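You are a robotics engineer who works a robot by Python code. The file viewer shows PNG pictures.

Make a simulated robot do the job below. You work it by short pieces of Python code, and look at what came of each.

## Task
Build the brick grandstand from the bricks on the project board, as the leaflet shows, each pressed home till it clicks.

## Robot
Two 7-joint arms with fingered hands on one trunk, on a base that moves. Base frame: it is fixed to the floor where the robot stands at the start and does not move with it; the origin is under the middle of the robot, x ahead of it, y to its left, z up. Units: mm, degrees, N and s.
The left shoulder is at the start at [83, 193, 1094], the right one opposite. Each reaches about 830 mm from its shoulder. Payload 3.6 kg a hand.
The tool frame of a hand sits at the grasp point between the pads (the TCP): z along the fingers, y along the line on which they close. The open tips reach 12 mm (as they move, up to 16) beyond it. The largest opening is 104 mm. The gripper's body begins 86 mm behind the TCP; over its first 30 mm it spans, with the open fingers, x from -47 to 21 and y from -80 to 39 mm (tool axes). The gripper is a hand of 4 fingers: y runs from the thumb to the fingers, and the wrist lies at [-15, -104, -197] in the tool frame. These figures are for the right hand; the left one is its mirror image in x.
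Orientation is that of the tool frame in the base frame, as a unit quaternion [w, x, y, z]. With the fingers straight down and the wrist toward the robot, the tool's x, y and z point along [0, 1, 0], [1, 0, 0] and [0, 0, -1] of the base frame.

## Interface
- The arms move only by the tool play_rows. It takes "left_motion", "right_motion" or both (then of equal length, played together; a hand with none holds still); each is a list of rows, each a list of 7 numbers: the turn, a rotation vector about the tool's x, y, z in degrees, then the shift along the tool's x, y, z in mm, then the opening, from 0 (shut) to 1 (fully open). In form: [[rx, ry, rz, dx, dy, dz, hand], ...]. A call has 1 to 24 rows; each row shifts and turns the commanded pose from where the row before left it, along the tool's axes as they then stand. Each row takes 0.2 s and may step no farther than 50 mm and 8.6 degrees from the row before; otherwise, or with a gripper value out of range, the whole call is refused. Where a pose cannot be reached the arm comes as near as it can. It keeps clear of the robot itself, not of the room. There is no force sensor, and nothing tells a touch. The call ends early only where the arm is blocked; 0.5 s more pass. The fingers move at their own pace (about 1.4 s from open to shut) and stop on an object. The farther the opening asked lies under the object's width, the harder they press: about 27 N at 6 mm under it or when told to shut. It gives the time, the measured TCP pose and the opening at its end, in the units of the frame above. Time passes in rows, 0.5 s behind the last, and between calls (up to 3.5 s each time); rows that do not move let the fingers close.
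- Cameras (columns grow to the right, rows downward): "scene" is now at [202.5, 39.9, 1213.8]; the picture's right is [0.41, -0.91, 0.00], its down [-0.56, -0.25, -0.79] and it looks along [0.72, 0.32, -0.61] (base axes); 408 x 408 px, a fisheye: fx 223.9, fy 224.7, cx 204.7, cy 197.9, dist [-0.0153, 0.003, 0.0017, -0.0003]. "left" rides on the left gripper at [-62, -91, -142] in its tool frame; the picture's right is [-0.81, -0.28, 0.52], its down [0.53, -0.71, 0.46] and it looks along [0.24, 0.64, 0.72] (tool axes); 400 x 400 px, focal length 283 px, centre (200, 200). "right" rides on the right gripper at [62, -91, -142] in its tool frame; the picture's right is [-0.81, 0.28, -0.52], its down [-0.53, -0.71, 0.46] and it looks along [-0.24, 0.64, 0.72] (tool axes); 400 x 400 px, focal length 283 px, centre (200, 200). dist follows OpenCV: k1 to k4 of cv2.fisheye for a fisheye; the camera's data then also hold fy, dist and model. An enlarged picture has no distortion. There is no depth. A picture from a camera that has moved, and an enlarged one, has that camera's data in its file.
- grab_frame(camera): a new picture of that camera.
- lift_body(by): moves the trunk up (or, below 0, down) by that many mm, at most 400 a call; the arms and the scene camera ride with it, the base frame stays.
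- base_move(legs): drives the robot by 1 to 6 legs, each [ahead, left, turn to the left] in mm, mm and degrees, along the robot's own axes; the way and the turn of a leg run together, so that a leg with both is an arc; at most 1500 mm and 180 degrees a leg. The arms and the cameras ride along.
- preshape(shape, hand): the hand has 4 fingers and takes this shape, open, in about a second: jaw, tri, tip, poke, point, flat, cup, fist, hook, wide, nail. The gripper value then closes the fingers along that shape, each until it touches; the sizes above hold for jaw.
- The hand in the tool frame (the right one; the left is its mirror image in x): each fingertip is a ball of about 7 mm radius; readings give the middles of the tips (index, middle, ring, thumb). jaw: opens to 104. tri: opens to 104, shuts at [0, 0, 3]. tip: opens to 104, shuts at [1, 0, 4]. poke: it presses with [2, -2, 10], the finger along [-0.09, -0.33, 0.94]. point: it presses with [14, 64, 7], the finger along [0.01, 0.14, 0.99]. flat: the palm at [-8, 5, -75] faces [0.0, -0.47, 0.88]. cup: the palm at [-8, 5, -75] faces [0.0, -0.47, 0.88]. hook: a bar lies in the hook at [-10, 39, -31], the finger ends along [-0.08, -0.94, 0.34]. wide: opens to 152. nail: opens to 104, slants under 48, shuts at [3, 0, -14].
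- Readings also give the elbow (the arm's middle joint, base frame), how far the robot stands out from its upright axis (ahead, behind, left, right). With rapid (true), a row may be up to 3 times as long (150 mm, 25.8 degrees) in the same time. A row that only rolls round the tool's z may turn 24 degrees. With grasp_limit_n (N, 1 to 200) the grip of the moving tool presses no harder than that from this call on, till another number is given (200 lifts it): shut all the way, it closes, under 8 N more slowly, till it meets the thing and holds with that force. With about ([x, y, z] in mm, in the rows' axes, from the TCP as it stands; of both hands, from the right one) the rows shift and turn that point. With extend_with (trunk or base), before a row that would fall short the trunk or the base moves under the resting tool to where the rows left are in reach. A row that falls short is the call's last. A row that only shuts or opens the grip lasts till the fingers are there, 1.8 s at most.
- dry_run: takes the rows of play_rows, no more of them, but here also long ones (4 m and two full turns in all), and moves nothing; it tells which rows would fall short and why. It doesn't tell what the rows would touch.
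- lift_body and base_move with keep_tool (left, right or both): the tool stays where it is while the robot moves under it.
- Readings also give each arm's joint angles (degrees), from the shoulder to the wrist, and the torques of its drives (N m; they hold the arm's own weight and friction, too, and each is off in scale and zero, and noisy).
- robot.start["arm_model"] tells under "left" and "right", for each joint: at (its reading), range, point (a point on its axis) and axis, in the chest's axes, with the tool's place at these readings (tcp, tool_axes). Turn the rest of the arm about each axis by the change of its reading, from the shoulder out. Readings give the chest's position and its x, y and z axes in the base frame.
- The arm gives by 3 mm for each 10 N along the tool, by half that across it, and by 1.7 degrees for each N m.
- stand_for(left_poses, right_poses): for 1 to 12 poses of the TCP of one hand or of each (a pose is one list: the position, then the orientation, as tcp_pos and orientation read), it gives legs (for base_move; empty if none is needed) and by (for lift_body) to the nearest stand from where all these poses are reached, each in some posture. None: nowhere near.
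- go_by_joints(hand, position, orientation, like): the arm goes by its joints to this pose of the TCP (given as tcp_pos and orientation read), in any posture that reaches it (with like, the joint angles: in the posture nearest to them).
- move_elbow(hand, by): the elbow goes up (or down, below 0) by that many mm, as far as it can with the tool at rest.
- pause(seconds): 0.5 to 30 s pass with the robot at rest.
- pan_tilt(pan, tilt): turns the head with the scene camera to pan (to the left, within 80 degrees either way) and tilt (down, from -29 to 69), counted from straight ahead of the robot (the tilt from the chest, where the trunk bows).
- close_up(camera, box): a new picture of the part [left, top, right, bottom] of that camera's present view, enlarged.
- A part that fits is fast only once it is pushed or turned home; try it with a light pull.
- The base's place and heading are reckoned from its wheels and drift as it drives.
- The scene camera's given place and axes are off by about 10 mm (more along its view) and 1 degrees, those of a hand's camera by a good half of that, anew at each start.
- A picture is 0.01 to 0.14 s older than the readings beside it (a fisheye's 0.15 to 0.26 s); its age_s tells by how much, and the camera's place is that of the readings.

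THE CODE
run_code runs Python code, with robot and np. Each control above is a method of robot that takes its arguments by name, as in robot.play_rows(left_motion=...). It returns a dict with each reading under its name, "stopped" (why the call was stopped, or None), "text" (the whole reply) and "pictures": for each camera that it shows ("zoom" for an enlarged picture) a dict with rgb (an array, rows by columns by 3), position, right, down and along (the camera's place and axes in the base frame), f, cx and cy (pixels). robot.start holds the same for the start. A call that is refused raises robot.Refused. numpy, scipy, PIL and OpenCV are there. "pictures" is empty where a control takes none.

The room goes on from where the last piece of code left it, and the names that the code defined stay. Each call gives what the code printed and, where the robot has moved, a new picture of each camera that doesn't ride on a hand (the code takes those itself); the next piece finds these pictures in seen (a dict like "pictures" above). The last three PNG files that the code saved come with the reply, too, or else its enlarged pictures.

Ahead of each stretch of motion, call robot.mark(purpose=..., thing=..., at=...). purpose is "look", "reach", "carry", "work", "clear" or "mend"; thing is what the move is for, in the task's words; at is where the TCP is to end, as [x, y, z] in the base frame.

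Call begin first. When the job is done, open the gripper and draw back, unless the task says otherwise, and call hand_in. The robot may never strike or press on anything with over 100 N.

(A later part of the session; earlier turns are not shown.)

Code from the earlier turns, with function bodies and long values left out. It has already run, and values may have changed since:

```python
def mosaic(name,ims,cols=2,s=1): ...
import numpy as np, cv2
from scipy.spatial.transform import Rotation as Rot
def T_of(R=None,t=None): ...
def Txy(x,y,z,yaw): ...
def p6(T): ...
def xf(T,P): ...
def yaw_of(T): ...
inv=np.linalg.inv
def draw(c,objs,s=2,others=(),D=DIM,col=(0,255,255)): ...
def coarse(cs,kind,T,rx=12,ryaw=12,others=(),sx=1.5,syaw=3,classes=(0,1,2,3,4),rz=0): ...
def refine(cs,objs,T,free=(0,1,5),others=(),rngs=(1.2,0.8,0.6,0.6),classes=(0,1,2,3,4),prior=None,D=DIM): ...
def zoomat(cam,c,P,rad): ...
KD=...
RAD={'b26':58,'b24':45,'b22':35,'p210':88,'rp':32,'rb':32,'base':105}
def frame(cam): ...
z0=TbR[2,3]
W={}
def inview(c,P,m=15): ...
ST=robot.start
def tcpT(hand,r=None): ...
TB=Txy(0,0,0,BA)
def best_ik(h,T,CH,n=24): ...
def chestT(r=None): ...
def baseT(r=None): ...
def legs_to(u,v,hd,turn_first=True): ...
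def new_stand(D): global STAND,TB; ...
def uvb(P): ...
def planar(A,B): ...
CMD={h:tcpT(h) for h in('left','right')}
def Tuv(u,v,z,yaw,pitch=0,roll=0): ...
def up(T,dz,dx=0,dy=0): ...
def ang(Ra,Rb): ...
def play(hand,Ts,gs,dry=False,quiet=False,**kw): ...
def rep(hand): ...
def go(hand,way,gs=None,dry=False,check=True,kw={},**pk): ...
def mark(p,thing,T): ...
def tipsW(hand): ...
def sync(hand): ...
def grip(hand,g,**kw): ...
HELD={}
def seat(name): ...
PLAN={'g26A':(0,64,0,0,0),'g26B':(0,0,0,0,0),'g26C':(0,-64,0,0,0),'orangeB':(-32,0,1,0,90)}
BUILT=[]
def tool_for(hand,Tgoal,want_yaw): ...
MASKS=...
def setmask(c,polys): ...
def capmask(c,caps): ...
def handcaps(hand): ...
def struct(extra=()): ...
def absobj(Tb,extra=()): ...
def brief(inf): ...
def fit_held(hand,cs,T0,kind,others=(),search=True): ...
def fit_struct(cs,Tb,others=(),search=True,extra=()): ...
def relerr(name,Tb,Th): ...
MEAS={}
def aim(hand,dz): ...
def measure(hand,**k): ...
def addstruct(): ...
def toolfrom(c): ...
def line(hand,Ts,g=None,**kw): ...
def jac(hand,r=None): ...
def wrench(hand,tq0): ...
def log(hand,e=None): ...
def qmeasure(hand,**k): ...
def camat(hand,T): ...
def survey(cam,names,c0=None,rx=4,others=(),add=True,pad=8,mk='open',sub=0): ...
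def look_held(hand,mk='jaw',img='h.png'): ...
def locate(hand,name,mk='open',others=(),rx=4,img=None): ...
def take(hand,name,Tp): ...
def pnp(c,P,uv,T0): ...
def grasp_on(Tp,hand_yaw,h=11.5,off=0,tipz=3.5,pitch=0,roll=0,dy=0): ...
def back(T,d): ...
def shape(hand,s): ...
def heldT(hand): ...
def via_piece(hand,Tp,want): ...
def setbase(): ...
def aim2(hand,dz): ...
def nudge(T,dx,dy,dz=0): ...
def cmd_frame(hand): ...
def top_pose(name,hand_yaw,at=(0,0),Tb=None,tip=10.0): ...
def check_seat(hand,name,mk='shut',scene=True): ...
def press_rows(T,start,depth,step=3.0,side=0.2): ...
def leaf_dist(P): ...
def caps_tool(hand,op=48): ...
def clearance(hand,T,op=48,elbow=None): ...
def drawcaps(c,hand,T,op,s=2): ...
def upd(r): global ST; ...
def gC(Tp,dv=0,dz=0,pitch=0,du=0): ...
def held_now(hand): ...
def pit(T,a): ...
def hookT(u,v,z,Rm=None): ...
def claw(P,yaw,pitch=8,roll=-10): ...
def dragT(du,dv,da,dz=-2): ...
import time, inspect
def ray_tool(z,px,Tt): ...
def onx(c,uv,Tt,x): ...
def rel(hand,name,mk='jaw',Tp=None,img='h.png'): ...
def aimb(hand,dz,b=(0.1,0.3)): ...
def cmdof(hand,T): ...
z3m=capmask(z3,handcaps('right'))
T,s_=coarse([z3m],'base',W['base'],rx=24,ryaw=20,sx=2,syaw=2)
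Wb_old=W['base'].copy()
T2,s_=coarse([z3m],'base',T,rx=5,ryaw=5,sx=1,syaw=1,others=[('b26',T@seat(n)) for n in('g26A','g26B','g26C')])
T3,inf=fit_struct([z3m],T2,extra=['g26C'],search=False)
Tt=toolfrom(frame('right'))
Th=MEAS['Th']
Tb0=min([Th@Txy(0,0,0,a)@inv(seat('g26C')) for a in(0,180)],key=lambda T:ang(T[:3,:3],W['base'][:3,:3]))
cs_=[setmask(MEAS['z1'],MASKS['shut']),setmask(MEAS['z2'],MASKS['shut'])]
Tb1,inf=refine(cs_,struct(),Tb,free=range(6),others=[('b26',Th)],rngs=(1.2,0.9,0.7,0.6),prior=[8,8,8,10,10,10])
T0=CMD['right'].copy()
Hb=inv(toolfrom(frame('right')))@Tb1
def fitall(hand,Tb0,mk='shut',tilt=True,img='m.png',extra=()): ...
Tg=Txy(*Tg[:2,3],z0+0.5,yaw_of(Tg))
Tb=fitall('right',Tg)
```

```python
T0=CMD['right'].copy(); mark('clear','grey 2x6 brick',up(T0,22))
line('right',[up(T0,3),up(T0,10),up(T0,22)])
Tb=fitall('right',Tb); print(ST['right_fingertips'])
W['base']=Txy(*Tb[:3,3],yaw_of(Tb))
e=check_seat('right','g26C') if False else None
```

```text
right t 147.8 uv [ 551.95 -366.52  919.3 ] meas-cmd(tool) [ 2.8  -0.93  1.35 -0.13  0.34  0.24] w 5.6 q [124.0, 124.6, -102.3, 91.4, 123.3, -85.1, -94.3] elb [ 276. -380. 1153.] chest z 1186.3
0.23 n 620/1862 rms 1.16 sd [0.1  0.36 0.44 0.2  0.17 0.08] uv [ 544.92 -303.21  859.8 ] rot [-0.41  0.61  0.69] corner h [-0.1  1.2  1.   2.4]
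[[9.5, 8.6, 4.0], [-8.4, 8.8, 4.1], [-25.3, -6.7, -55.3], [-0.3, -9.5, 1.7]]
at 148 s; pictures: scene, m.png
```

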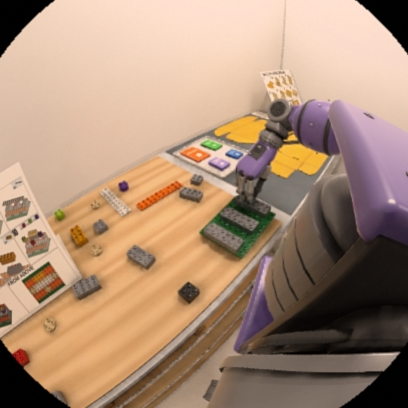

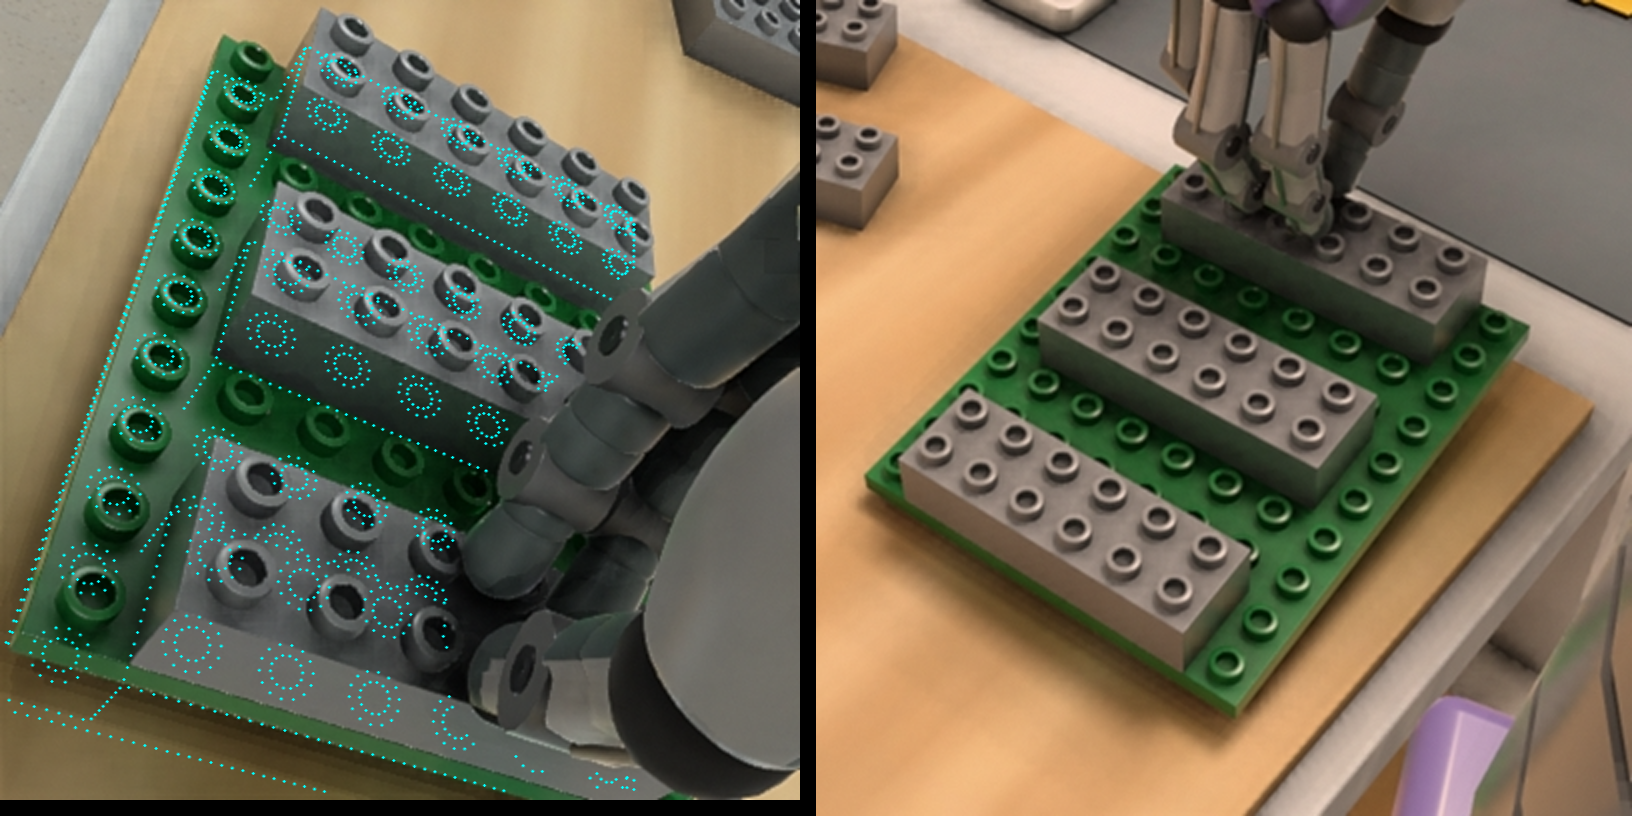

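```python
T0=CMD['right'].copy(); mark('mend','base plate',up(T0,-22))
Ts=[up(T0,-6),up(T0,-14),up(T0,-19),up(T0,-22),up(T0,-22),up(T0,-22),up(T0,-20),up(T0,-12),up(T0,0)]
play('right',Ts,[0.03,0.03,0.03,0.03,0.2,0.4,0.44,0.44,0.44])
Tb=fitall('right',Txy(*Tb[:2,3]+TB[:2,:2]@[-3,4],z0+0.3,yaw_of(TB)+1.9),mk='open'); print(ST['right_fingertips'])
```

```text
right t 151.7 uv [ 551.01 -365.57  920.8 ] meas-cmd(tool) [ 3.92 -0.2  -0.15 -0.13  0.34  0.24] w 45.2 q [123.4, 124.5, -102.1, 91.5, 123.7, -84.8, -94.4] elb [ 272. -380. 1154.] chest z 1186.3
0.14 n 518/2066 rms 1.27 sd [0.14 0.37 0.4  0.18 0.19 0.13] uv [ 548.66 -295.72  857.49] rot [ 0.25  0.07 -0.84] corner h [-0.9 -0.8 -1.6 -1.5]
[[8.4, 29.4, 4.0], [-8.6, 30.0, 4.5], [-25.3, -6.7, -55.3], [0.3, -30.2, 2.8]]
at 152 s; pictures: scene, m.png
```

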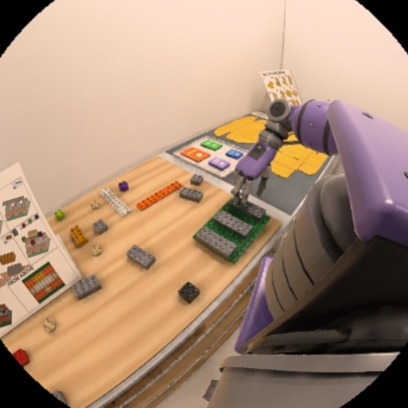

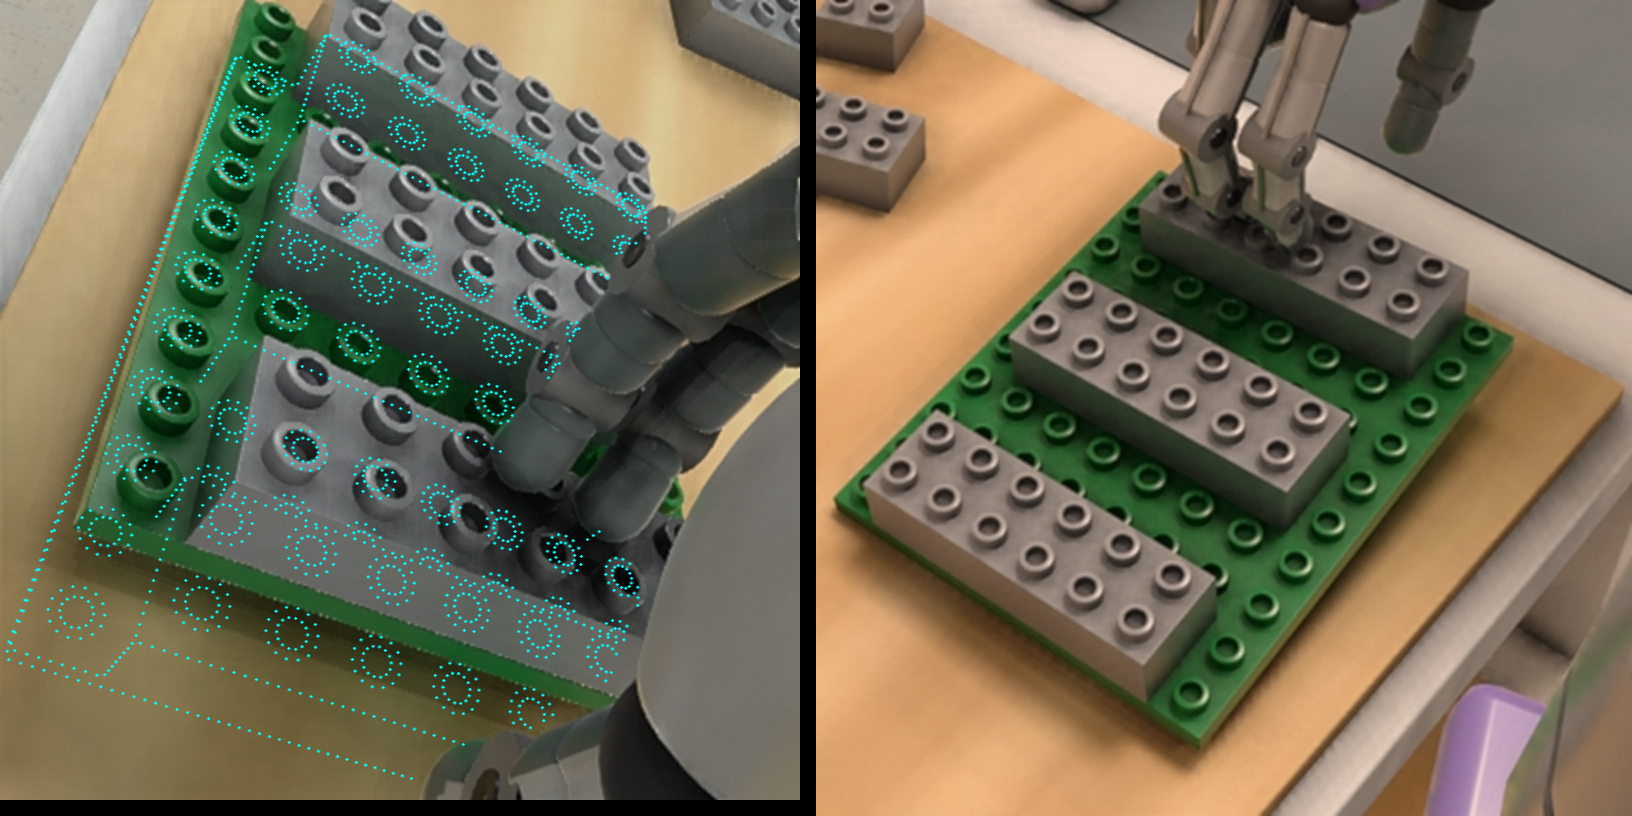

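```python
c0=frame('right'); Tt=toolfrom(c0); tips=xf(Tt,ST['right_fingertips'])
Th0=Txy(*(tips[:2].mean(0)-[0,0,31]+TB[:3,:3]@[-8,-4,0]),yaw_of(TB)+2)
z1=setmask(zoomat('right',c0,Th0[:3,3]+[0,0,10],60),MASKS['open'][:1])
best=None
for tx in(-12,-8,-4,0):
    T=Th0@T_of(Rot.from_euler('x',tx,degrees=True).as_matrix(),[0,0,0]); T,s_=coarse([z1],'b26',T,rx=7,ryaw=4,sx=1,syaw=2,rz=3)
    if best is None or s_>best[0]: best=(s_,T)
Th,inf=refine([z1],'b26',best[1],free=range(6),rngs=(2,1.6,1.2,0.9,0.7,0.6),prior=[8,8,8,12,12,12]); print(best[0],brief(inf))
z2=setmask(zoomat('right',c0,(Th@inv(seat('g26C')))[:3,3],90),MASKS['open'])
Tb,inf=refine([z1,z2],struct(),Th@inv(seat('g26C')),free=range(6),rngs=(2,1.6,1.2,0.9,0.7,0.6),prior=[8,8,8,10,10,10])
print(brief(inf),uvb(Tb[:3,3]),p6(inv(TB)@Tb)[3:],(xf(Tb,[[64,80,0],[-64,80,0],[64,-80,0],[-64,-80,0]])[:,2]-z0).round(1))
print('tips in brick',xf(inv(Tb@seat('g26C'))@Tt,ST['right_fingertips']).round(1))
P=tips[:2].mean(0)-[0,0,5]
a=zoomat('right',c0,P,26); b=zoomat('scene',frame('scene'),P,26)
mosaic('m.png',[draw(z2,absobj(Tb),2),cv2.resize(a['rgb'],(800,800),interpolation=cv2.INTER_CUBIC),cv2.resize(b['rgb'],(800,800),interpolation=cv2.INTER_CUBIC)],3,0.76)
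```

```text
0.5895117726775281 n 341/360 rms 0.67 sd [0.22 0.36 0.33 0.38 0.31 0.28]
n 2307/2609 rms 0.82 sd [0.06 0.15 0.11 0.04 0.06 0.04] [[ 547.25 -283.28  874.69]] [-7.91  2.74  0.53] [ 1.9  8.1 23.9 30.1]
tips in brick [[  1.5   6.7  29.3]
 [ 18.2   3.5  29.1]
 [ 23.6 -44.   83.1]
 [ -3.7 -52.8  21.8]]
at 152 s; pictures: m.png
```

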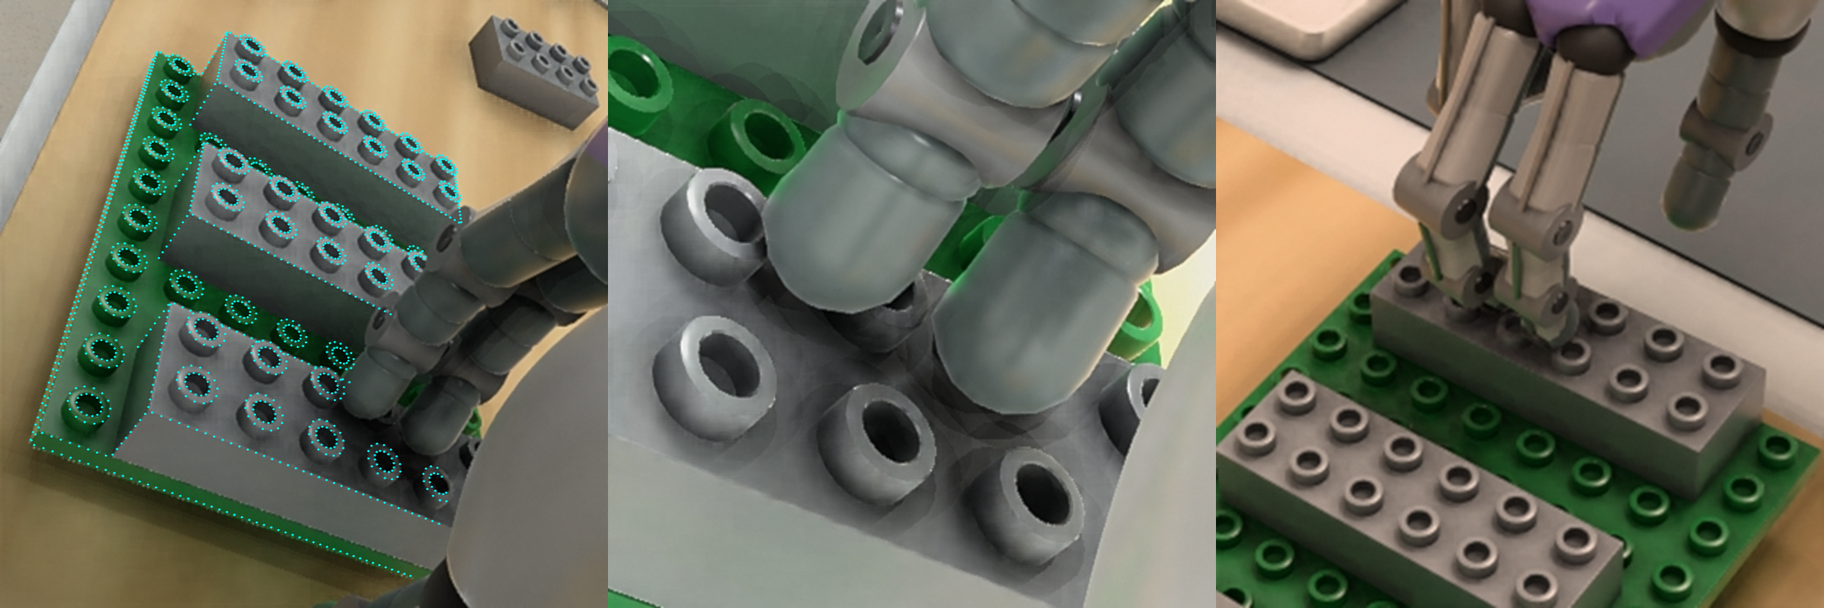

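```python
sync('left') if 'sync' in globals() else None
print(uvb(CMD['left'][:3,3]),yaw_of(inv(TB)@CMD['left'])-90)
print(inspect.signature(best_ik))
for yw,pt in[(-65,0),(-65,12),(-65,-12),(-80,12),(-50,12)]:
    T=Tuv(535,-245,880,yw,pt); print(yw,pt,'wrist',uvb(xf(T,[[15,-104,-197]]))[0].round(),end=' ')
    try: print(best_ik('left',T,chestT()))
    except Exception as ex: print(ex)
```

```text
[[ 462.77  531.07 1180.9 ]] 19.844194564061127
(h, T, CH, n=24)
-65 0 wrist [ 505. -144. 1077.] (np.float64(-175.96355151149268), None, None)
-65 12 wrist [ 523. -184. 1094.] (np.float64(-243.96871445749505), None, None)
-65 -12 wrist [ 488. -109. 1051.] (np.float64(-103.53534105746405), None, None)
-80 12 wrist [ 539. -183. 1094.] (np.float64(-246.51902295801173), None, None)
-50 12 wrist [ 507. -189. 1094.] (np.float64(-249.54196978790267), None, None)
at 152 s; pictures: none, as the robot has not moved
```

```python
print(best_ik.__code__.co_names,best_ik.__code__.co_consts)
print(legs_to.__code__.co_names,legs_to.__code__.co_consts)
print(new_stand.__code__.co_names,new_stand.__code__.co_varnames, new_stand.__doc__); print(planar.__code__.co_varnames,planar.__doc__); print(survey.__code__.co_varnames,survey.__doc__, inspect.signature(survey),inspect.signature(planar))
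t=time.time(); print(best_ik('right',CMD['right'],chestT()),time.time()-t)
am=robot.start['arm_model']
for h in('left','right'):
    print(h,[(j['range']) for j in am[h]['joints']] if 'joints' in am[h] else am[h])
```

```text
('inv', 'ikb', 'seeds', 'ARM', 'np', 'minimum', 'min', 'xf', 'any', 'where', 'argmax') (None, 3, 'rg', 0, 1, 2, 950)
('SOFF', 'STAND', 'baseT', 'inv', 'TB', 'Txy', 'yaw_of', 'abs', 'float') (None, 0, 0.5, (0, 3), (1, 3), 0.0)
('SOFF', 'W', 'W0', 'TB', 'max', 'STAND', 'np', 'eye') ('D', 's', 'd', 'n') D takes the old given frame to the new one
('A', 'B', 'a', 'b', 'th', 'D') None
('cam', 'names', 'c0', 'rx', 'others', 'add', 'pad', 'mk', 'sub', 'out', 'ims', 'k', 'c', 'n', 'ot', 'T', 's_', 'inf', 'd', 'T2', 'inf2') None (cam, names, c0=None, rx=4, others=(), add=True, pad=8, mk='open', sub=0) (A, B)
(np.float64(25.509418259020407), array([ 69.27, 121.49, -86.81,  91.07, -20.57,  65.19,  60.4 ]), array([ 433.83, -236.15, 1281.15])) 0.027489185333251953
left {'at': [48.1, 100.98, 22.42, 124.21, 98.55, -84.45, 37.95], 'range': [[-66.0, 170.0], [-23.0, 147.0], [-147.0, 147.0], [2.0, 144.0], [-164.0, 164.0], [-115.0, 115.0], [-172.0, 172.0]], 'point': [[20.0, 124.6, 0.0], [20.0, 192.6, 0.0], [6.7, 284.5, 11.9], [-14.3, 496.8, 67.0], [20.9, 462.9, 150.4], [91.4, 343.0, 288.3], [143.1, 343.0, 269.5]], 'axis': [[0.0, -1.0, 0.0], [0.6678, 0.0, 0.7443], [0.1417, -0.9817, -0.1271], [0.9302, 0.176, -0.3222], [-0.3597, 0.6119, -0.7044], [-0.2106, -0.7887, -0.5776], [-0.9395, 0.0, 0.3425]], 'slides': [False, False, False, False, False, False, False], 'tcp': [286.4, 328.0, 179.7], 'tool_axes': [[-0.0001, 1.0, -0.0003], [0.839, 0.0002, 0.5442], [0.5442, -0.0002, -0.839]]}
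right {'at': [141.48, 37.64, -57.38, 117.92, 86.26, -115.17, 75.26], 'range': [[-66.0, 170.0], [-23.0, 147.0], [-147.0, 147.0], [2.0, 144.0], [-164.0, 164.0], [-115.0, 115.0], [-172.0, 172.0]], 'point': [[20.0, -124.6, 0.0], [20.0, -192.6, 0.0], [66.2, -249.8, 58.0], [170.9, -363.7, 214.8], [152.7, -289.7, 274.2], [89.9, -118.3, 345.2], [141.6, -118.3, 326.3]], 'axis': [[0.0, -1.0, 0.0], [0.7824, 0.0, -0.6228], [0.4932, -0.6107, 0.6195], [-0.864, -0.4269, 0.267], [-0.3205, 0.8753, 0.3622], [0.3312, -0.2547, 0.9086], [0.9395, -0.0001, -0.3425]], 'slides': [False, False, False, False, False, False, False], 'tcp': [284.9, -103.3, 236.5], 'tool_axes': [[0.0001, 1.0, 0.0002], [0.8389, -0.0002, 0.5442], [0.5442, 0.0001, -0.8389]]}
at 152 s; pictures: none, as the robot has not moved
```

```python
PLAN.update(g24C=(16,-64,1,0,0),g24B=(16,0,1,0,0),g24A=(16,64,1,0,0),white=(0,0,2,0,90),g22C=(32,-64,2,0,0),g22B=(32,0,2,0,0),g22A=(32,64,2,0,0),orangeA=(32,0,3,0,90),black=(32,0,3,1,90),yellow=(32,0,4,1,90),redR=(-32,0,1,1,0),lime=(0,64,2,1,0),purple=(0,-64,2,1,0),tanA=(-32,0,2,1,0),tanB=(0,64,3,1,0),tanC=(0,-64,3,1,0))
B0=baseT(); print(uvb(B0[:3,3]),yaw_of(inv(TB)@B0)); CH0=chestT()
def chest_at(u,v,hd,dz=0):
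    Bn=TB@Txy(u,v,0,hd); Bn[2,3]=B0[2,3]; C=Bn@inv(B0)@CH0; C[2,3]+=dz; return C
bu,bv=547,-285
tg={'R':[('oB',795,-254,0,0),('24C',721,-303,0,107),('24B',653,-73,0,101),('24A',678,74,0,-10),('wh',888,-138,0,90),('22B',816,-50,0,0),('22B9',816,-50,0,90),('22C',755,-375,0,21),('yel',841,18,0,88),('lime',967,31,0,30),('pur',916,-196,0,10),('tB',757,-1,0,30),('tC',917,-85,0,20),('pPl',bu-32,bv,25,0),('pPl3',bu+32,bv,100,0),('p9L',bu+16,bv+64,25,90),('p9R',bu+16,bv-64,25,90),('p9F',bu-32,bv,50,90),('p9T',bu,bv+64,70,90)],
    'L':[('24B',653,-73,0,-79),('24A',678,74,0,-10),('wh',888,-138,0,-90),('22B',816,-50,0,0),('22A',509,283,0,0),('oA',588,486,0,0),('red',530,385,0,20),('tA',661,204,0,0),('yel',841,18,0,-92),('lime',967,31,0,0),('tB',757,-1,0,0),('tC',917,-85,0,-15),('pPl3',bu+32,bv,65,0),('pPl4',bu+32,bv,100,0),('p9L',bu+32,bv+64,45,-90),('p9F',bu-32,bv,30,-90),('p9Fb',bu-32,bv,30,0),('hold',bu,bv+35,5,-65)]}
def scan(st):
    C=chest_at(*st); print(st)
    for k,h in(('R','right'),('L','left')):
        print('  ',k,' '.join('%s:%d'%(n,best_ik(h,Tuv(u,v,z0+16+z,yw),C)[0]) for n,u,v,z,yw in tg[k]))
for st in[(196,90,20),(150,-150,0),(190,-150,0),(190,-100,0),(190,-200,0),(190,-150,10),(190,-150,-10),(190,-250,10)]: scan(st)
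```

```text
[[192.69  84.31   0.  ]] 19.636247553061025
(196, 90, 20)
   R oB:43 24C:32 24B:33 24A:8 wh:-10 22B:35 22B9:44 22C:49 yel:43 lime:48 pur:67 tB:26 tC:69 pPl:4 pPl3:7 p9L:28 p9R:30 p9F:18 p9T:23
   L 24B:5 24A:24 wh:-312 22B:-111 22A:-9 oA:28 red:4 tA:30 yel:-131 lime:-240 tB:1 tC:-278 pPl3:-387 pPl4:-373 p9L:-177 p9F:-253 p9Fb:-357 hold:-201
(150, -150, 0)
   R oB:47 24C:26 24B:40 24A:1 wh:-86 22B:16 22B9:-45 22C:53 yel:-82 lime:-136 pur:-13 tB:22 tC:-47 pPl:-41 pPl3:3 p9L:27 p9R:31 p9F:16 p9T:22
   L 24B:46 24A:30 wh:-85 22B:49 22A:19 oA:61 red:34 tA:34 yel:-51 lime:-47 tB:46 tC:-15 pPl3:13 pPl4:13 p9L:39 p9F:33 p9Fb:5 hold:28
(190, -150, 0)
   R oB:42 24C:28 24B:44 24A:3 wh:-55 22B:21 22B9:-24 22C:42 yel:-49 lime:-107 pur:33 tB:26 tC:-6 pPl:-92 pPl3:-23 p9L:18 p9R:22 p9F:7 p9T:13
   L 24B:36 24A:21 wh:-53 22B:44 22A:14 oA:55 red:29 tA:26 yel:-12 lime:-7 tB:38 tC:35 pPl3:10 pPl4:11 p9L:29 p9F:26 p9Fb:0 hold:20
(190, -100, 0)
   R oB:46 24C:27 24B:51 24A:13 wh:-49 22B:31 22B9:23 22C:45 yel:-36 lime:-76 pur:40 tB:35 tC:22 pPl:-99 pPl3:-31 p9L:19 p9R:27 p9F:10 p9T:13
   L 24B:37 24A:20 wh:-59 22B:41 22A:6 oA:55 red:20 tA:21 yel:-7 lime:-11 tB:36 tC:27 pPl3:11 pPl4:11 p9L:35 p9F:30 p9Fb:7 hold:27
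(190, -200, 0)
   R oB:38 24C:30 24B:35 24A:-92 wh:-63 22B:11 22B9:-28 22C:40 yel:-65 lime:-155 pur:24 tB:16 tC:-30 pPl:-52 pPl3:-9 p9L:20 p9R:19 p9F:7 p9T:14
   L 24B:37 24A:24 wh:-49 22B:48 22A:24 oA:50 red:40 tA:32 yel:-22 lime:-11 tB:37 tC:42 pPl3:5 pPl4:7 p9L:25 p9F:19 p9Fb:0 hold:14
(190, -150, 10)
   R oB:40 24C:34 24B:45 24A:15 wh:-24 22B:33 22B9:36 22C:35 yel:-16 lime:-67 pur:52 tB:40 tC:35 pPl:-148 pPl3:-68 p9L:11 p9R:17 p9F:2 p9T:6
   L 24B:45 24A:29 wh:-81 22B:39 22A:17 oA:64 red:32 tA:32 yel:-45 lime:-45 tB:43 tC:-7 pPl3:11 pPl4:10 p9L:38 p9F:28 p9Fb:7 hold:28
(190, -150, -10)
   R oB:43 24C:27 24B:29 24A:-104 wh:-84 22B:5 22B9:-54 22C:51 yel:-121 lime:-212 pur:-8 tB:12 tC:-83 pPl:-45 pPl3:2 p9L:26 p9R:29 p9F:14 p9T:21
   L 24B:28 24A:15 wh:-22 22B:42 22A:14 oA:45 red:29 tA:21 yel:33 lime:40 tB:29 tC:54 pPl3:1 pPl4:3 p9L:21 p9F:18 p9Fb:0 hold:13
(190, -250, 10)
   R oB:32 24C:46 24B:41 24A:-81 wh:-43 22B:17 22B9:-9 22C:32 yel:-57 lime:-109 pur:36 tB:21 tC:-14 pPl:-53 pPl3:-21 p9L:15 p9R:11 p9F:1 p9T:10
   L 24B:47 24A:35 wh:-79 22B:52 22A:36 oA:-16 red:55 tA:46 yel:-60 lime:-50 tB:47 tC:13 pPl3:10 pPl4:11 p9L:31 p9F:21 p9Fb:0 hold:18
at 152 s; pictures: none, as the robot has not moved
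```

```python
def bestof(h,Ts,C): 
    r=[best_ik(h,T,C)[0] for T in Ts]; i=int(np.argmax(r)); return r[i],i
holds=[Tuv(bu,bv+35,z0+18,yw,pt) for yw in(-50,-80) for pt in(0,-20)]
keyR=[t for t in tg['R'] if t[0] in('oB','24C','24B','24A','wh','22B','22C','yel','lime','pur','pPl','pPl3','p9L','p9F')]
for st in[(196,90,0),(196,40,0),(196,0,0),(196,0,10),(196,-40,10),(196,40,10),(196,40,-10),(160,0,0),(196,-40,0),(196,0,0,100),(196,-40,10,100),(196,40,0,100)]:
    C=chest_at(*st); print(st,'hold',[round(x) for x in bestof('left',holds,C)],' '.join('%s:%d'%(n,best_ik('right',Tuv(u,v,z0+16+z,yw),C)[0]) for n,u,v,z,yw in keyR))
```

```text
(196, 90, 0) hold [14, 3] oB:54 24C:13 24B:39 24A:10 wh:-55 22B:47 22C:64 yel:26 lime:-31 pur:44 pPl:3 pPl3:9 p9L:34 p9F:34
(196, 40, 0) hold [23, 3] oB:50 24C:19 24B:45 24A:8 wh:-49 22B:43 22C:62 yel:22 lime:-39 pur:49 pPl:-17 pPl3:2 p9L:27 p9F:26
(196, 0, 0) hold [30, 3] oB:47 24C:25 24B:45 24A:10 wh:-44 22B:40 22C:56 yel:12 lime:-47 pur:52 pPl:-56 pPl3:-7 p9L:23 p9F:20
(196, 0, 10) hold [20, 3] oB:40 24C:27 24B:36 24A:4 wh:-15 22B:37 22C:50 yel:46 lime:-8 pur:65 pPl:-69 pPl3:-28 p9L:18 p9F:16
(196, -40, 10) hold [27, 3] oB:38 24C:30 24B:37 24A:4 wh:-13 22B:35 22C:44 yel:40 lime:-23 pur:64 pPl:-84 pPl3:-52 p9L:14 p9F:11
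(196, 40, 10) hold [12, 3] oB:43 24C:23 24B:37 24A:5 wh:-22 22B:40 22C:57 yel:45 lime:10 pur:63 pPl:-32 pPl3:0 p9L:23 p9F:23
(196, 40, -10) hold [34, 3] oB:59 24C:21 24B:34 24A:16 wh:-76 22B:39 22C:58 yel:-32 lime:-66 pur:24 pPl:0 pPl3:8 p9L:33 p9F:30
(160, 0, 0) hold [30, 3] oB:57 24C:25 24B:48 24A:15 wh:-76 22B:44 22C:64 yel:-38 lime:-76 pur:26 pPl:-20 pPl3:5 p9L:31 p9F:26
(196, -40, 0) hold [33, 3] oB:46 24C:26 24B:46 24A:13 wh:-42 22B:38 22C:50 yel:-10 lime:-59 pur:49 pPl:-86 pPl3:-25 p9L:20 p9F:15
(196, 0, 0, 100) hold [29, 3] oB:57 24C:30 24B:55 24A:21 wh:-67 22B:44 22C:66 yel:-28 lime:-72 pur:34 pPl:2 pPl3:3 p9L:32 p9F:27
(196, -40, 10, 100) hold [26, 3] oB:48 24C:45 24B:47 24A:19 wh:-38 22B:46 22C:54 yel:0 lime:-47 pur:54 pPl:-20 pPl3:-27 p9L:23 p9F:18
(196, 40, 0, 100) hold [22, 3] oB:60 24C:28 24B:55 24A:23 wh:-66 22B:50 22C:68 yel:-23 lime:-65 pur:31 pPl:6 pPl3:7 p9L:35 p9F:32
at 152 s; pictures: none, as the robot has not moved
```

```python
for pt in(-20,-30,-40,-50):
    out=[]
    for yw in(-50,-65,-80,-95):
        T=Tuv(bu,bv+35,z0+25,yw,pt); m,q,e=best_ik('left',T,CH0); out.append('%d:%d'%(yw,m))
    print(pt,out,'wrist',uvb(xf(T,[[15,-104,-197]]))[0].round())
for hd in(15,10,5):
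    C=chest_at(193,84,hd); print(hd,[(pt,yw,round(best_ik('left',Tuv(bu,bv+35,z0+25,yw,pt),C)[0])) for pt in(-20,-35) for yw in(-70,-90)])
```

```text
-20 ['-50:-96', '-65:-70', '-80:-72', '-95:-107'] wrist [ 576.  -87. 1033.]
-30 ['-50:-39', '-65:-10', '-80:-16', '-95:-65'] wrist [ 578.  -63. 1002.]
-40 ['-50:0', '-65:2', '-80:2', '-95:-37'] wrist [580. -46. 968.]
-50 ['-50:0', '-65:0', '-80:3', '-95:-28'] wrist [581. -34. 931.]
15 [(-20, -70, -17), (-20, -90, -33), (-35, -70, 6), (-35, -90, 3)]
10 [(-20, -70, 4), (-20, -90, 3), (-35, -70, 10), (-35, -90, 9)]
5 [(-20, -70, 9), (-20, -90, 9), (-35, -70, 15), (-35, -90, 14)]
at 152 s; pictures: none, as the robot has not moved
```

```python
def survey2(names,rx=5,D=np.eye(4)):
    cs=frame('scene'); out={}
    for n in names:
        T0=D@W[n]
        if not inview(cs,T0[:3,3]): continue
        z=zoomat('scene',cs,T0[:3,3]+[0,0,8],RAD[KD[n]]+rx+6)
        for h in('left','right'): z=capmask(z,handcaps(h))
        T,s_=coarse([z],KD[n],T0,rx=rx,ryaw=3,sx=1,syaw=1); T,inf=refine([z],KD[n],T,free=[0,1,5])
        print(n,round(s_,2),brief(inf),p6(inv(T0)@T)[[0,1,5]])
        if s_>0.3: out[n]=T
    return out
SV=['g24C','g24B','orangeB','white','g22B','black22','g22C']
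S0=survey2(SV)
T0=CMD['right'].copy(); mark('mend','base plate',up(T0,-19,22,0))
line('right',[up(T0,-2,4),up(T0,-6,11),up(T0,-11,18),up(T0,-16,21),up(T0,-19,22)])
```

```text
g24C 0.25 n 110/380 rms 1.33 sd [0.16 0.2  0.52] [-5.6  -2.17  2.9 ]
g24B 0.63 n 370/392 rms 0.59 sd [0.07 0.06 0.16] [ 0.79  0.04 -0.06]
orangeB 0.65 n 728/825 rms 0.84 sd [0.07 0.07 0.08] [-0.12  1.52  0.09]
white 0.59 n 675/846 rms 0.94 sd [0.1  0.05 0.07] [1.43 0.25 0.05]
g22B 0.59 n 197/227 rms 0.54 sd [0.11 0.08 0.41] [1.1  0.25 0.02]
black22 0.57 n 214/232 rms 0.97 sd [0.09 0.08 0.38] [0.63 0.15 0.08]
g22C 0.6 n 198/224 rms 0.72 sd [0.15 0.11 0.53] [0.43 1.1  0.24]
right t 153.0 uv [ 573.4  -366.13  901.2 ] meas-cmd(tool) [ 3.43 -0.66  0.45 -0.14  0.45  0.36] w 45.8 q [124.7, 120.0, -106.6, 87.1, 124.5, -81.9, -96.2] elb [ 298. -383. 1154.] chest z 1186.3
at 153 s; pictures: scene, 738_zoom.png, 739_zoom.png, 740_zoom.png
```

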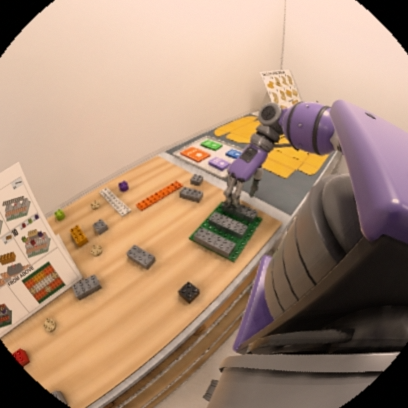

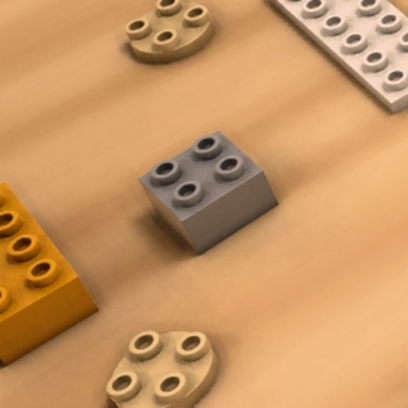

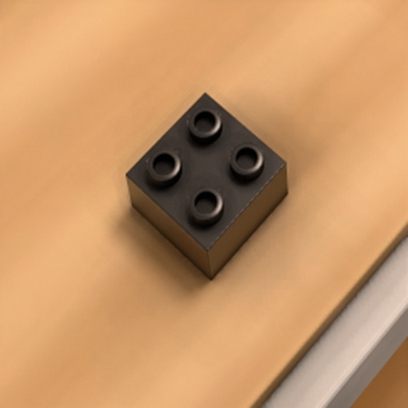

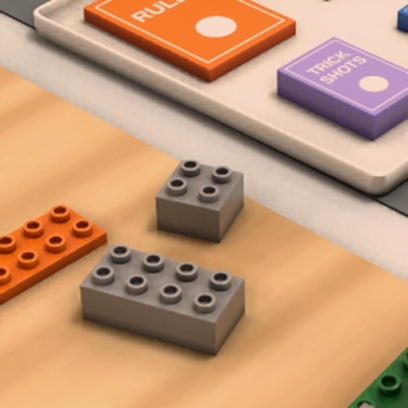

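```python
mark('mend','base plate',tcpT('right'))
r=upd(robot.base_move(legs=[[0,0,-15]],keep_tool='right')); print(r['stopped'],ST['robot x, y, heading'],r['text'].split('head pan')[1])
r=upd(robot.pan_tilt(pan=-56,tilt=40))
for h in('left','right'): CMD[h]=tcpT(h); print(h,uvb(CMD[h][:3,3]),ST[h+'_joint angles'])
S1=survey2([n for n in SV if n!='g24C'],rx=10)
```

```text
None [159.8, 151.8, 23.4] , tilt: [-68.0, 39.9]
left [[ 570.26  445.61 1179.3 ]] [42.9, 107.2, 17.4, 122.0, 101.0, -77.2, 36.5]
right [[ 573.24 -365.97  900.2 ]] [124.2, 97.4, -109.3, 86.3, 128.2, -76.6, -92.9]
g24B 0.63 n 360/392 rms 0.60 sd [0.07 0.06 0.16] [ 1.05  0.2  -0.02]
orangeB 0.64 n 726/825 rms 0.84 sd [0.07 0.07 0.09] [-0.56  2.02  0.12]
white 0.53 n 630/847 rms 1.01 sd [0.11 0.06 0.07] [1.71 0.78 0.09]
g22B 0.53 n 211/228 rms 0.60 sd [0.11 0.08 0.39] [1.4  0.64 0.06]
black22 0.57 n 212/232 rms 0.97 sd [0.09 0.08 0.39] [1.02 0.28 0.04]
g22C 0.58 n 200/225 rms 0.74 sd [0.15 0.11 0.51] [0.33 1.76 0.01]
at 157 s; pictures: scene, 749_zoom.png, 750_zoom.png, 751_zoom.png
```

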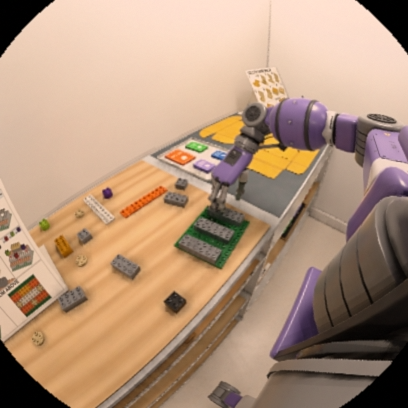

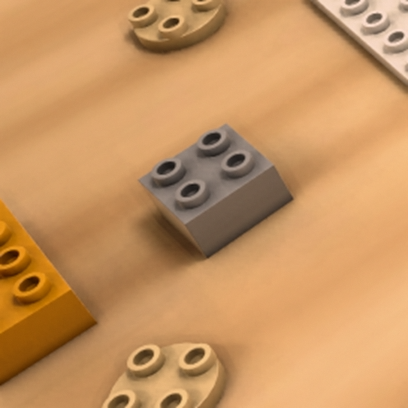

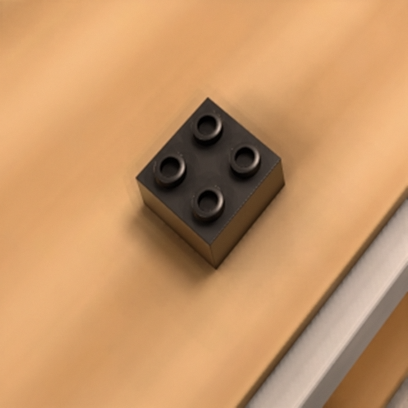

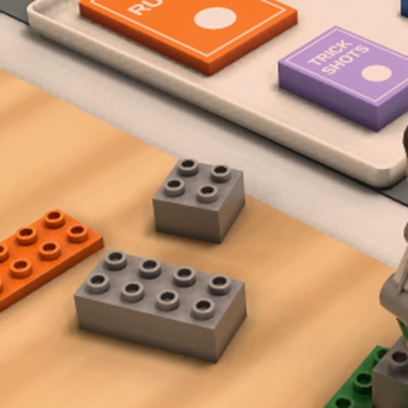

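```python
def fit_asm(hand,mk='open',extra=(),guess=None):
    c0=frame(hand); Tt=toolfrom(c0); T0=guess
    z2=setmask(zoomat(hand,c0,T0[:3,3]+[0,0,10],90),MASKS[mk])
    ob=struct(extra); k,Tr=ob[2]
    Tk,s_=coarse([z2],k,T0@Tr,rx=7,ryaw=6,sx=1,syaw=1.5,rz=3,others=[(a,T0@b) for a,b in ob if b is not Tr])
    T,inf=refine([z2],ob,Tk@inv(Tr),free=range(6),rngs=(2.5,2,1.6,1.2,0.9,0.7,0.6),prior=[8,8,8,10,10,10])
    print(round(s_,2),brief(inf),'uv',uvb(T[:3,3])[0],'rot',p6(inv(TB)@T)[3:],'corner h',(xf(T,[[64,80,0],[-64,80,0],[64,-80,0],[-64,-80,0]])[:,2]-z0).round(1))
    z3=zoomat('scene',frame('scene'),T[:3,3]+[0,0,30],125)
    mosaic('m.png',[draw(z2,absobj(T,extra),2),cv2.resize(z3['rgb'],(816,816),interpolation=cv2.INTER_CUBIC)],2,1.0); return T
Tt=toolfrom(frame('right')); tip=xf(Tt,ST['right_fingertips'])[0]
G=Txy(0,0,0,yaw_of(TB)+3); G[:3,3]=tip-G[:3,:3]@[1.5,6.7-64,34.3]
Tb=fit_asm('right',guess=G); print('tips in brick',xf(inv(Tb@seat('g26C'))@Tt,ST['right_fingertips']).round(1))
cu,cv_=uvb(Tb[:3,3])[0][:2]
HL=Tuv(cu-5,cv_+75,z0+28+45,-75,-22)
wayL=[Tuv(545,120,1090,-35,-10),HL]
go('left',wayL,dry=True)
print(best_ik('left',Tuv(cu-5,cv_+50,z0+18,-75,-22),chestT()))
```

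```text
0.64 n 1829/2030 rms 0.87 sd [0.07 0.15 0.14 0.07 0.08 0.04] uv [ 561.23 -280.45  859.92] rot [0.07 0.05 7.53] corner h [1.3 1.4 1.1 1.2]
tips in brick [[  3.6   9.5  31.7]
 [ 19.9   3.4  30.8]
 [ 23.4 -37.1  90.4]
 [ -9.  -50.2  32.4]]
19 rows: left hand would fall short: row 6, 7, 8, 13, 14, 15, 16, 17, 18, 19 (row 6: joint 4 at its end (1 is at the shoulder); short by 12.0 mm and 1.0 degrees; another posture of the arm reaches the last pose; with extend_with the robot looks for a place from which the rows are in reach)
(np.float64(13.972958752673625), array([ 83.78,  -9.03, -87.51,  88.67,  35.52, -40.13,  24.02]), array([ 407.05,  381.49, 1004.68]))
at 157 s; pictures: scene, m.png
```

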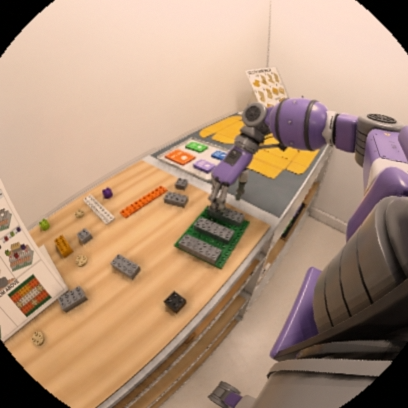

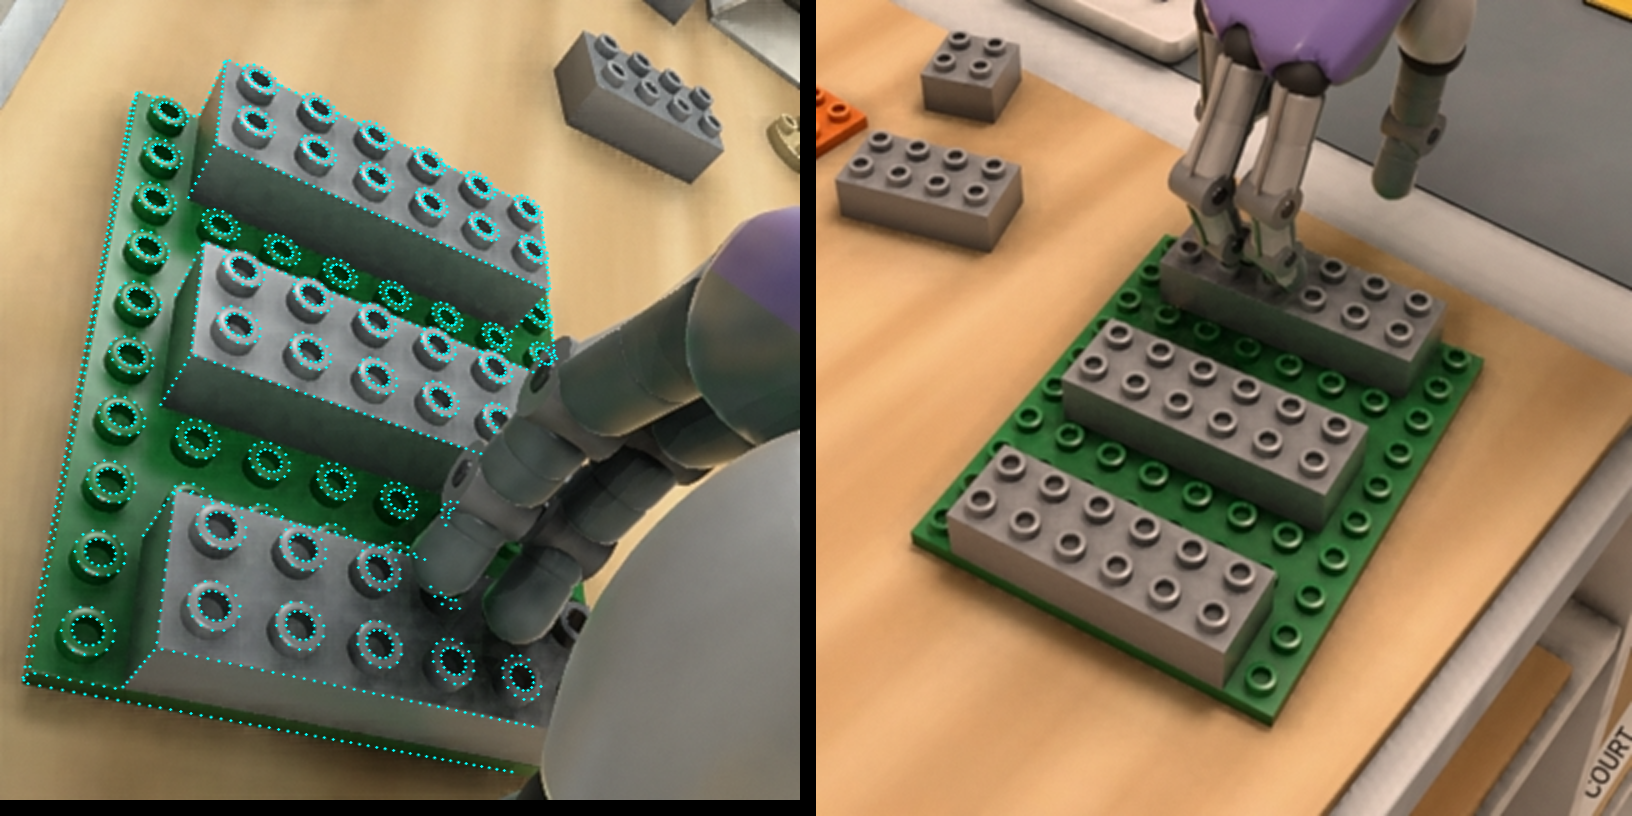

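```python
T0=CMD['right'].copy(); pm=np.array(ST['right_fingertips'][1])+[0,2,6]
def about(T0,p,yaw=0,pitch=0,roll=0,dz=0):
    R=Rot.from_euler('z',yaw,degrees=True).as_matrix()@T0[:3,:3]@Rot.from_euler('xy',[pitch,roll],degrees=True).as_matrix()
    return T_of(R,xf(T0,[p])[0]-R@p+[0,0,dz])
Ts=[about(T0,pm,-y,p,r,-0.5) for y,p,r in[(1,1.5,4),(3,3,9),(7,5,13),(13,6,15),(19,6,15),(25,6,15),(29,6,15)]]
if play('right',Ts,[0.44]*7,dry=True):
    mark('mend','grey 2x6 brick',Ts[-1]); line('right',Ts)
    Tb=fit_asm('right',guess=Tb); print('tips in brick',xf(inv(Tb@seat('g26C'))@toolfrom(frame('right')),ST['right_fingertips']).round(1),ST['right_fingertips'])
```

```text
7 rows: every row is in reach
right t 158.8 uv [ 564.66 -356.97  906.  ] meas-cmd(tool) [ 0.07 -0.36 -1.3   0.13  0.07  0.21] w 45.6 q [120.8, 98.6, -105.8, 88.9, 125.2, -72.6, -58.7] elb [ 285. -414. 1164.] chest z 1182.7
0.65 n 2069/2260 rms 0.85 sd [0.06 0.1  0.14 0.08 0.07 0.04] uv [ 560.93 -282.11  859.76] rot [ 0.02 -0.03  7.46] corner h [1.1 1.1 1.1 1. ]
tips in brick [[ 10.5  15.1  35.2]
 [ 21.2   2.5  29.8]
 [ 20.  -42.3  86.4]
 [-28.1 -31.9  39.8]] [[8.8, 30.2, 3.7], [-8.6, 30.0, 4.5], [-25.3, -6.7, -55.3], [0.3, -30.2, 2.8]]
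at 159 s; pictures: scene, m.png
```

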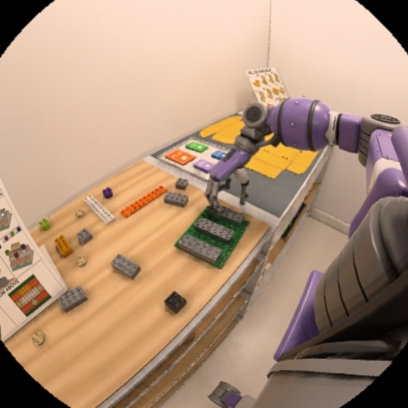

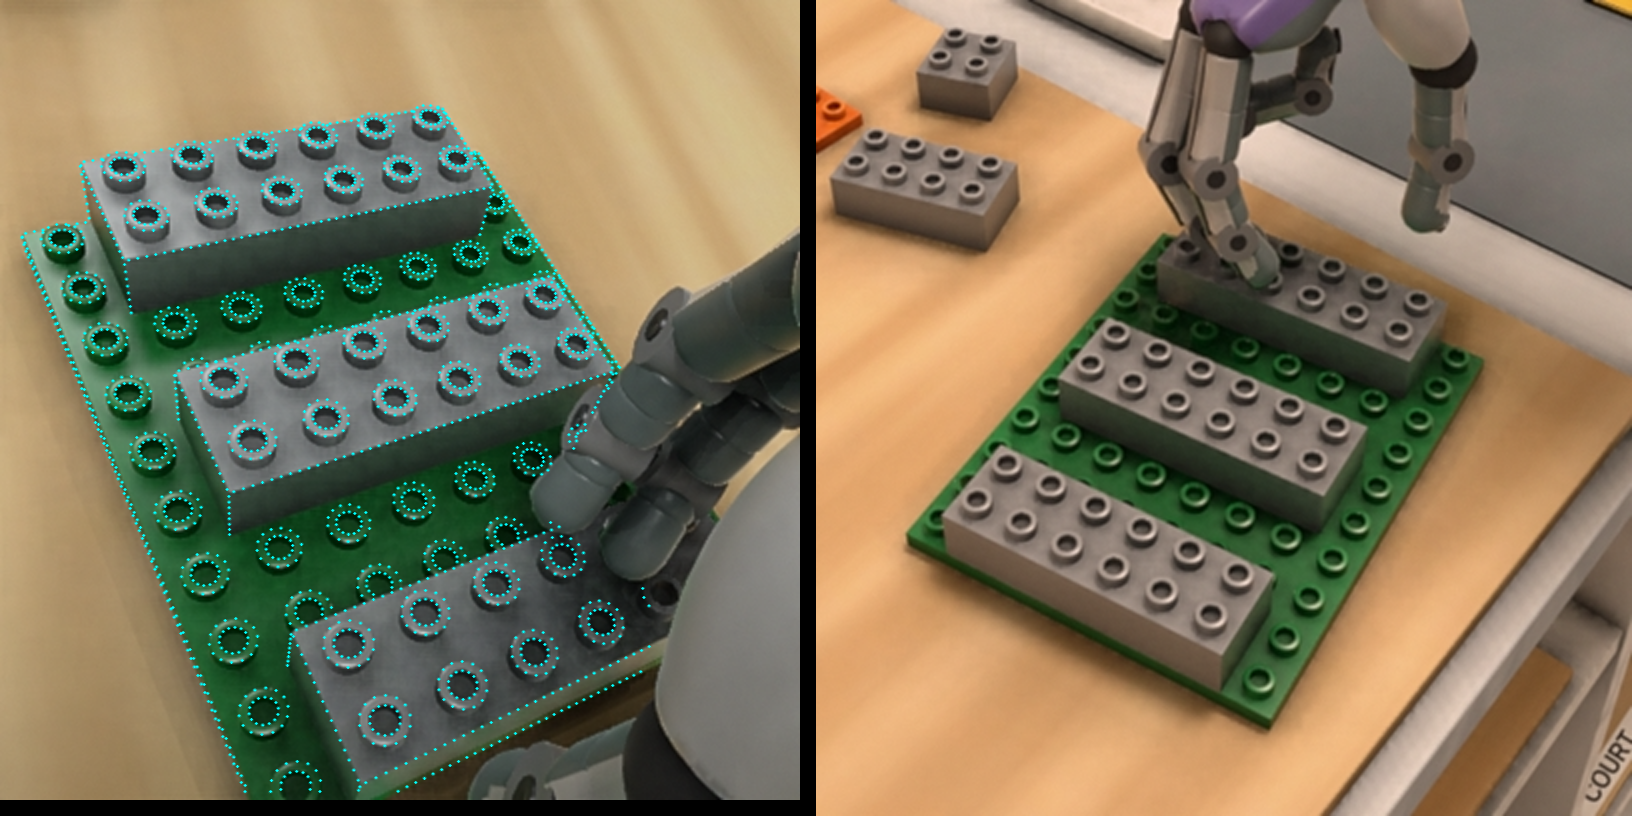

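```python
Ts=[about(T0,pm,-y,6,15,dz) for y,dz in[(34,-0.5),(41,-0.5),(48,-0.5),(55,0),(61,2),(65,6),(67,9)]]
if play('right',Ts,[0.44]*7,dry=True):
    line('right',Ts)
    Tb2=fit_asm('right',guess=Tb); print('tips in brick',xf(inv(Tb2@seat('g26C'))@toolfrom(frame('right')),ST['right_fingertips']).round(1),ST['right_fingertips'])
```

```text
7 rows: every row is in reach
right t 160.6 uv [ 556.51 -337.25  914.9 ] meas-cmd(tool) [ 0.76 -0.65 -0.45  0.06 -0.1   0.1 ] w 45.6 q [116.2, 113.6, -100.2, 110.9, 109.4, -51.0, -14.2] elb [ 204. -405. 1168.] chest z 1179.6
0.63 n 2091/2323 rms 0.81 sd [0.06 0.05 0.12 0.1  0.09 0.04] uv [ 559.54 -280.44  861.32] rot [0.12 0.21 7.53] corner h [2.6 3.1 2.2 2.7]
tips in brick [[ 18.3  18.9  44.6]
 [ 18.9   2.3  39.2]
 [ -9.7 -32.1  95.8]
 [-41.1   5.5  49.1]] [[8.8, 30.2, 3.7], [-8.6, 30.0, 4.5], [-25.3, -6.7, -55.3], [0.3, -30.2, 2.8]]
at 161 s; pictures: scene, m.png
```

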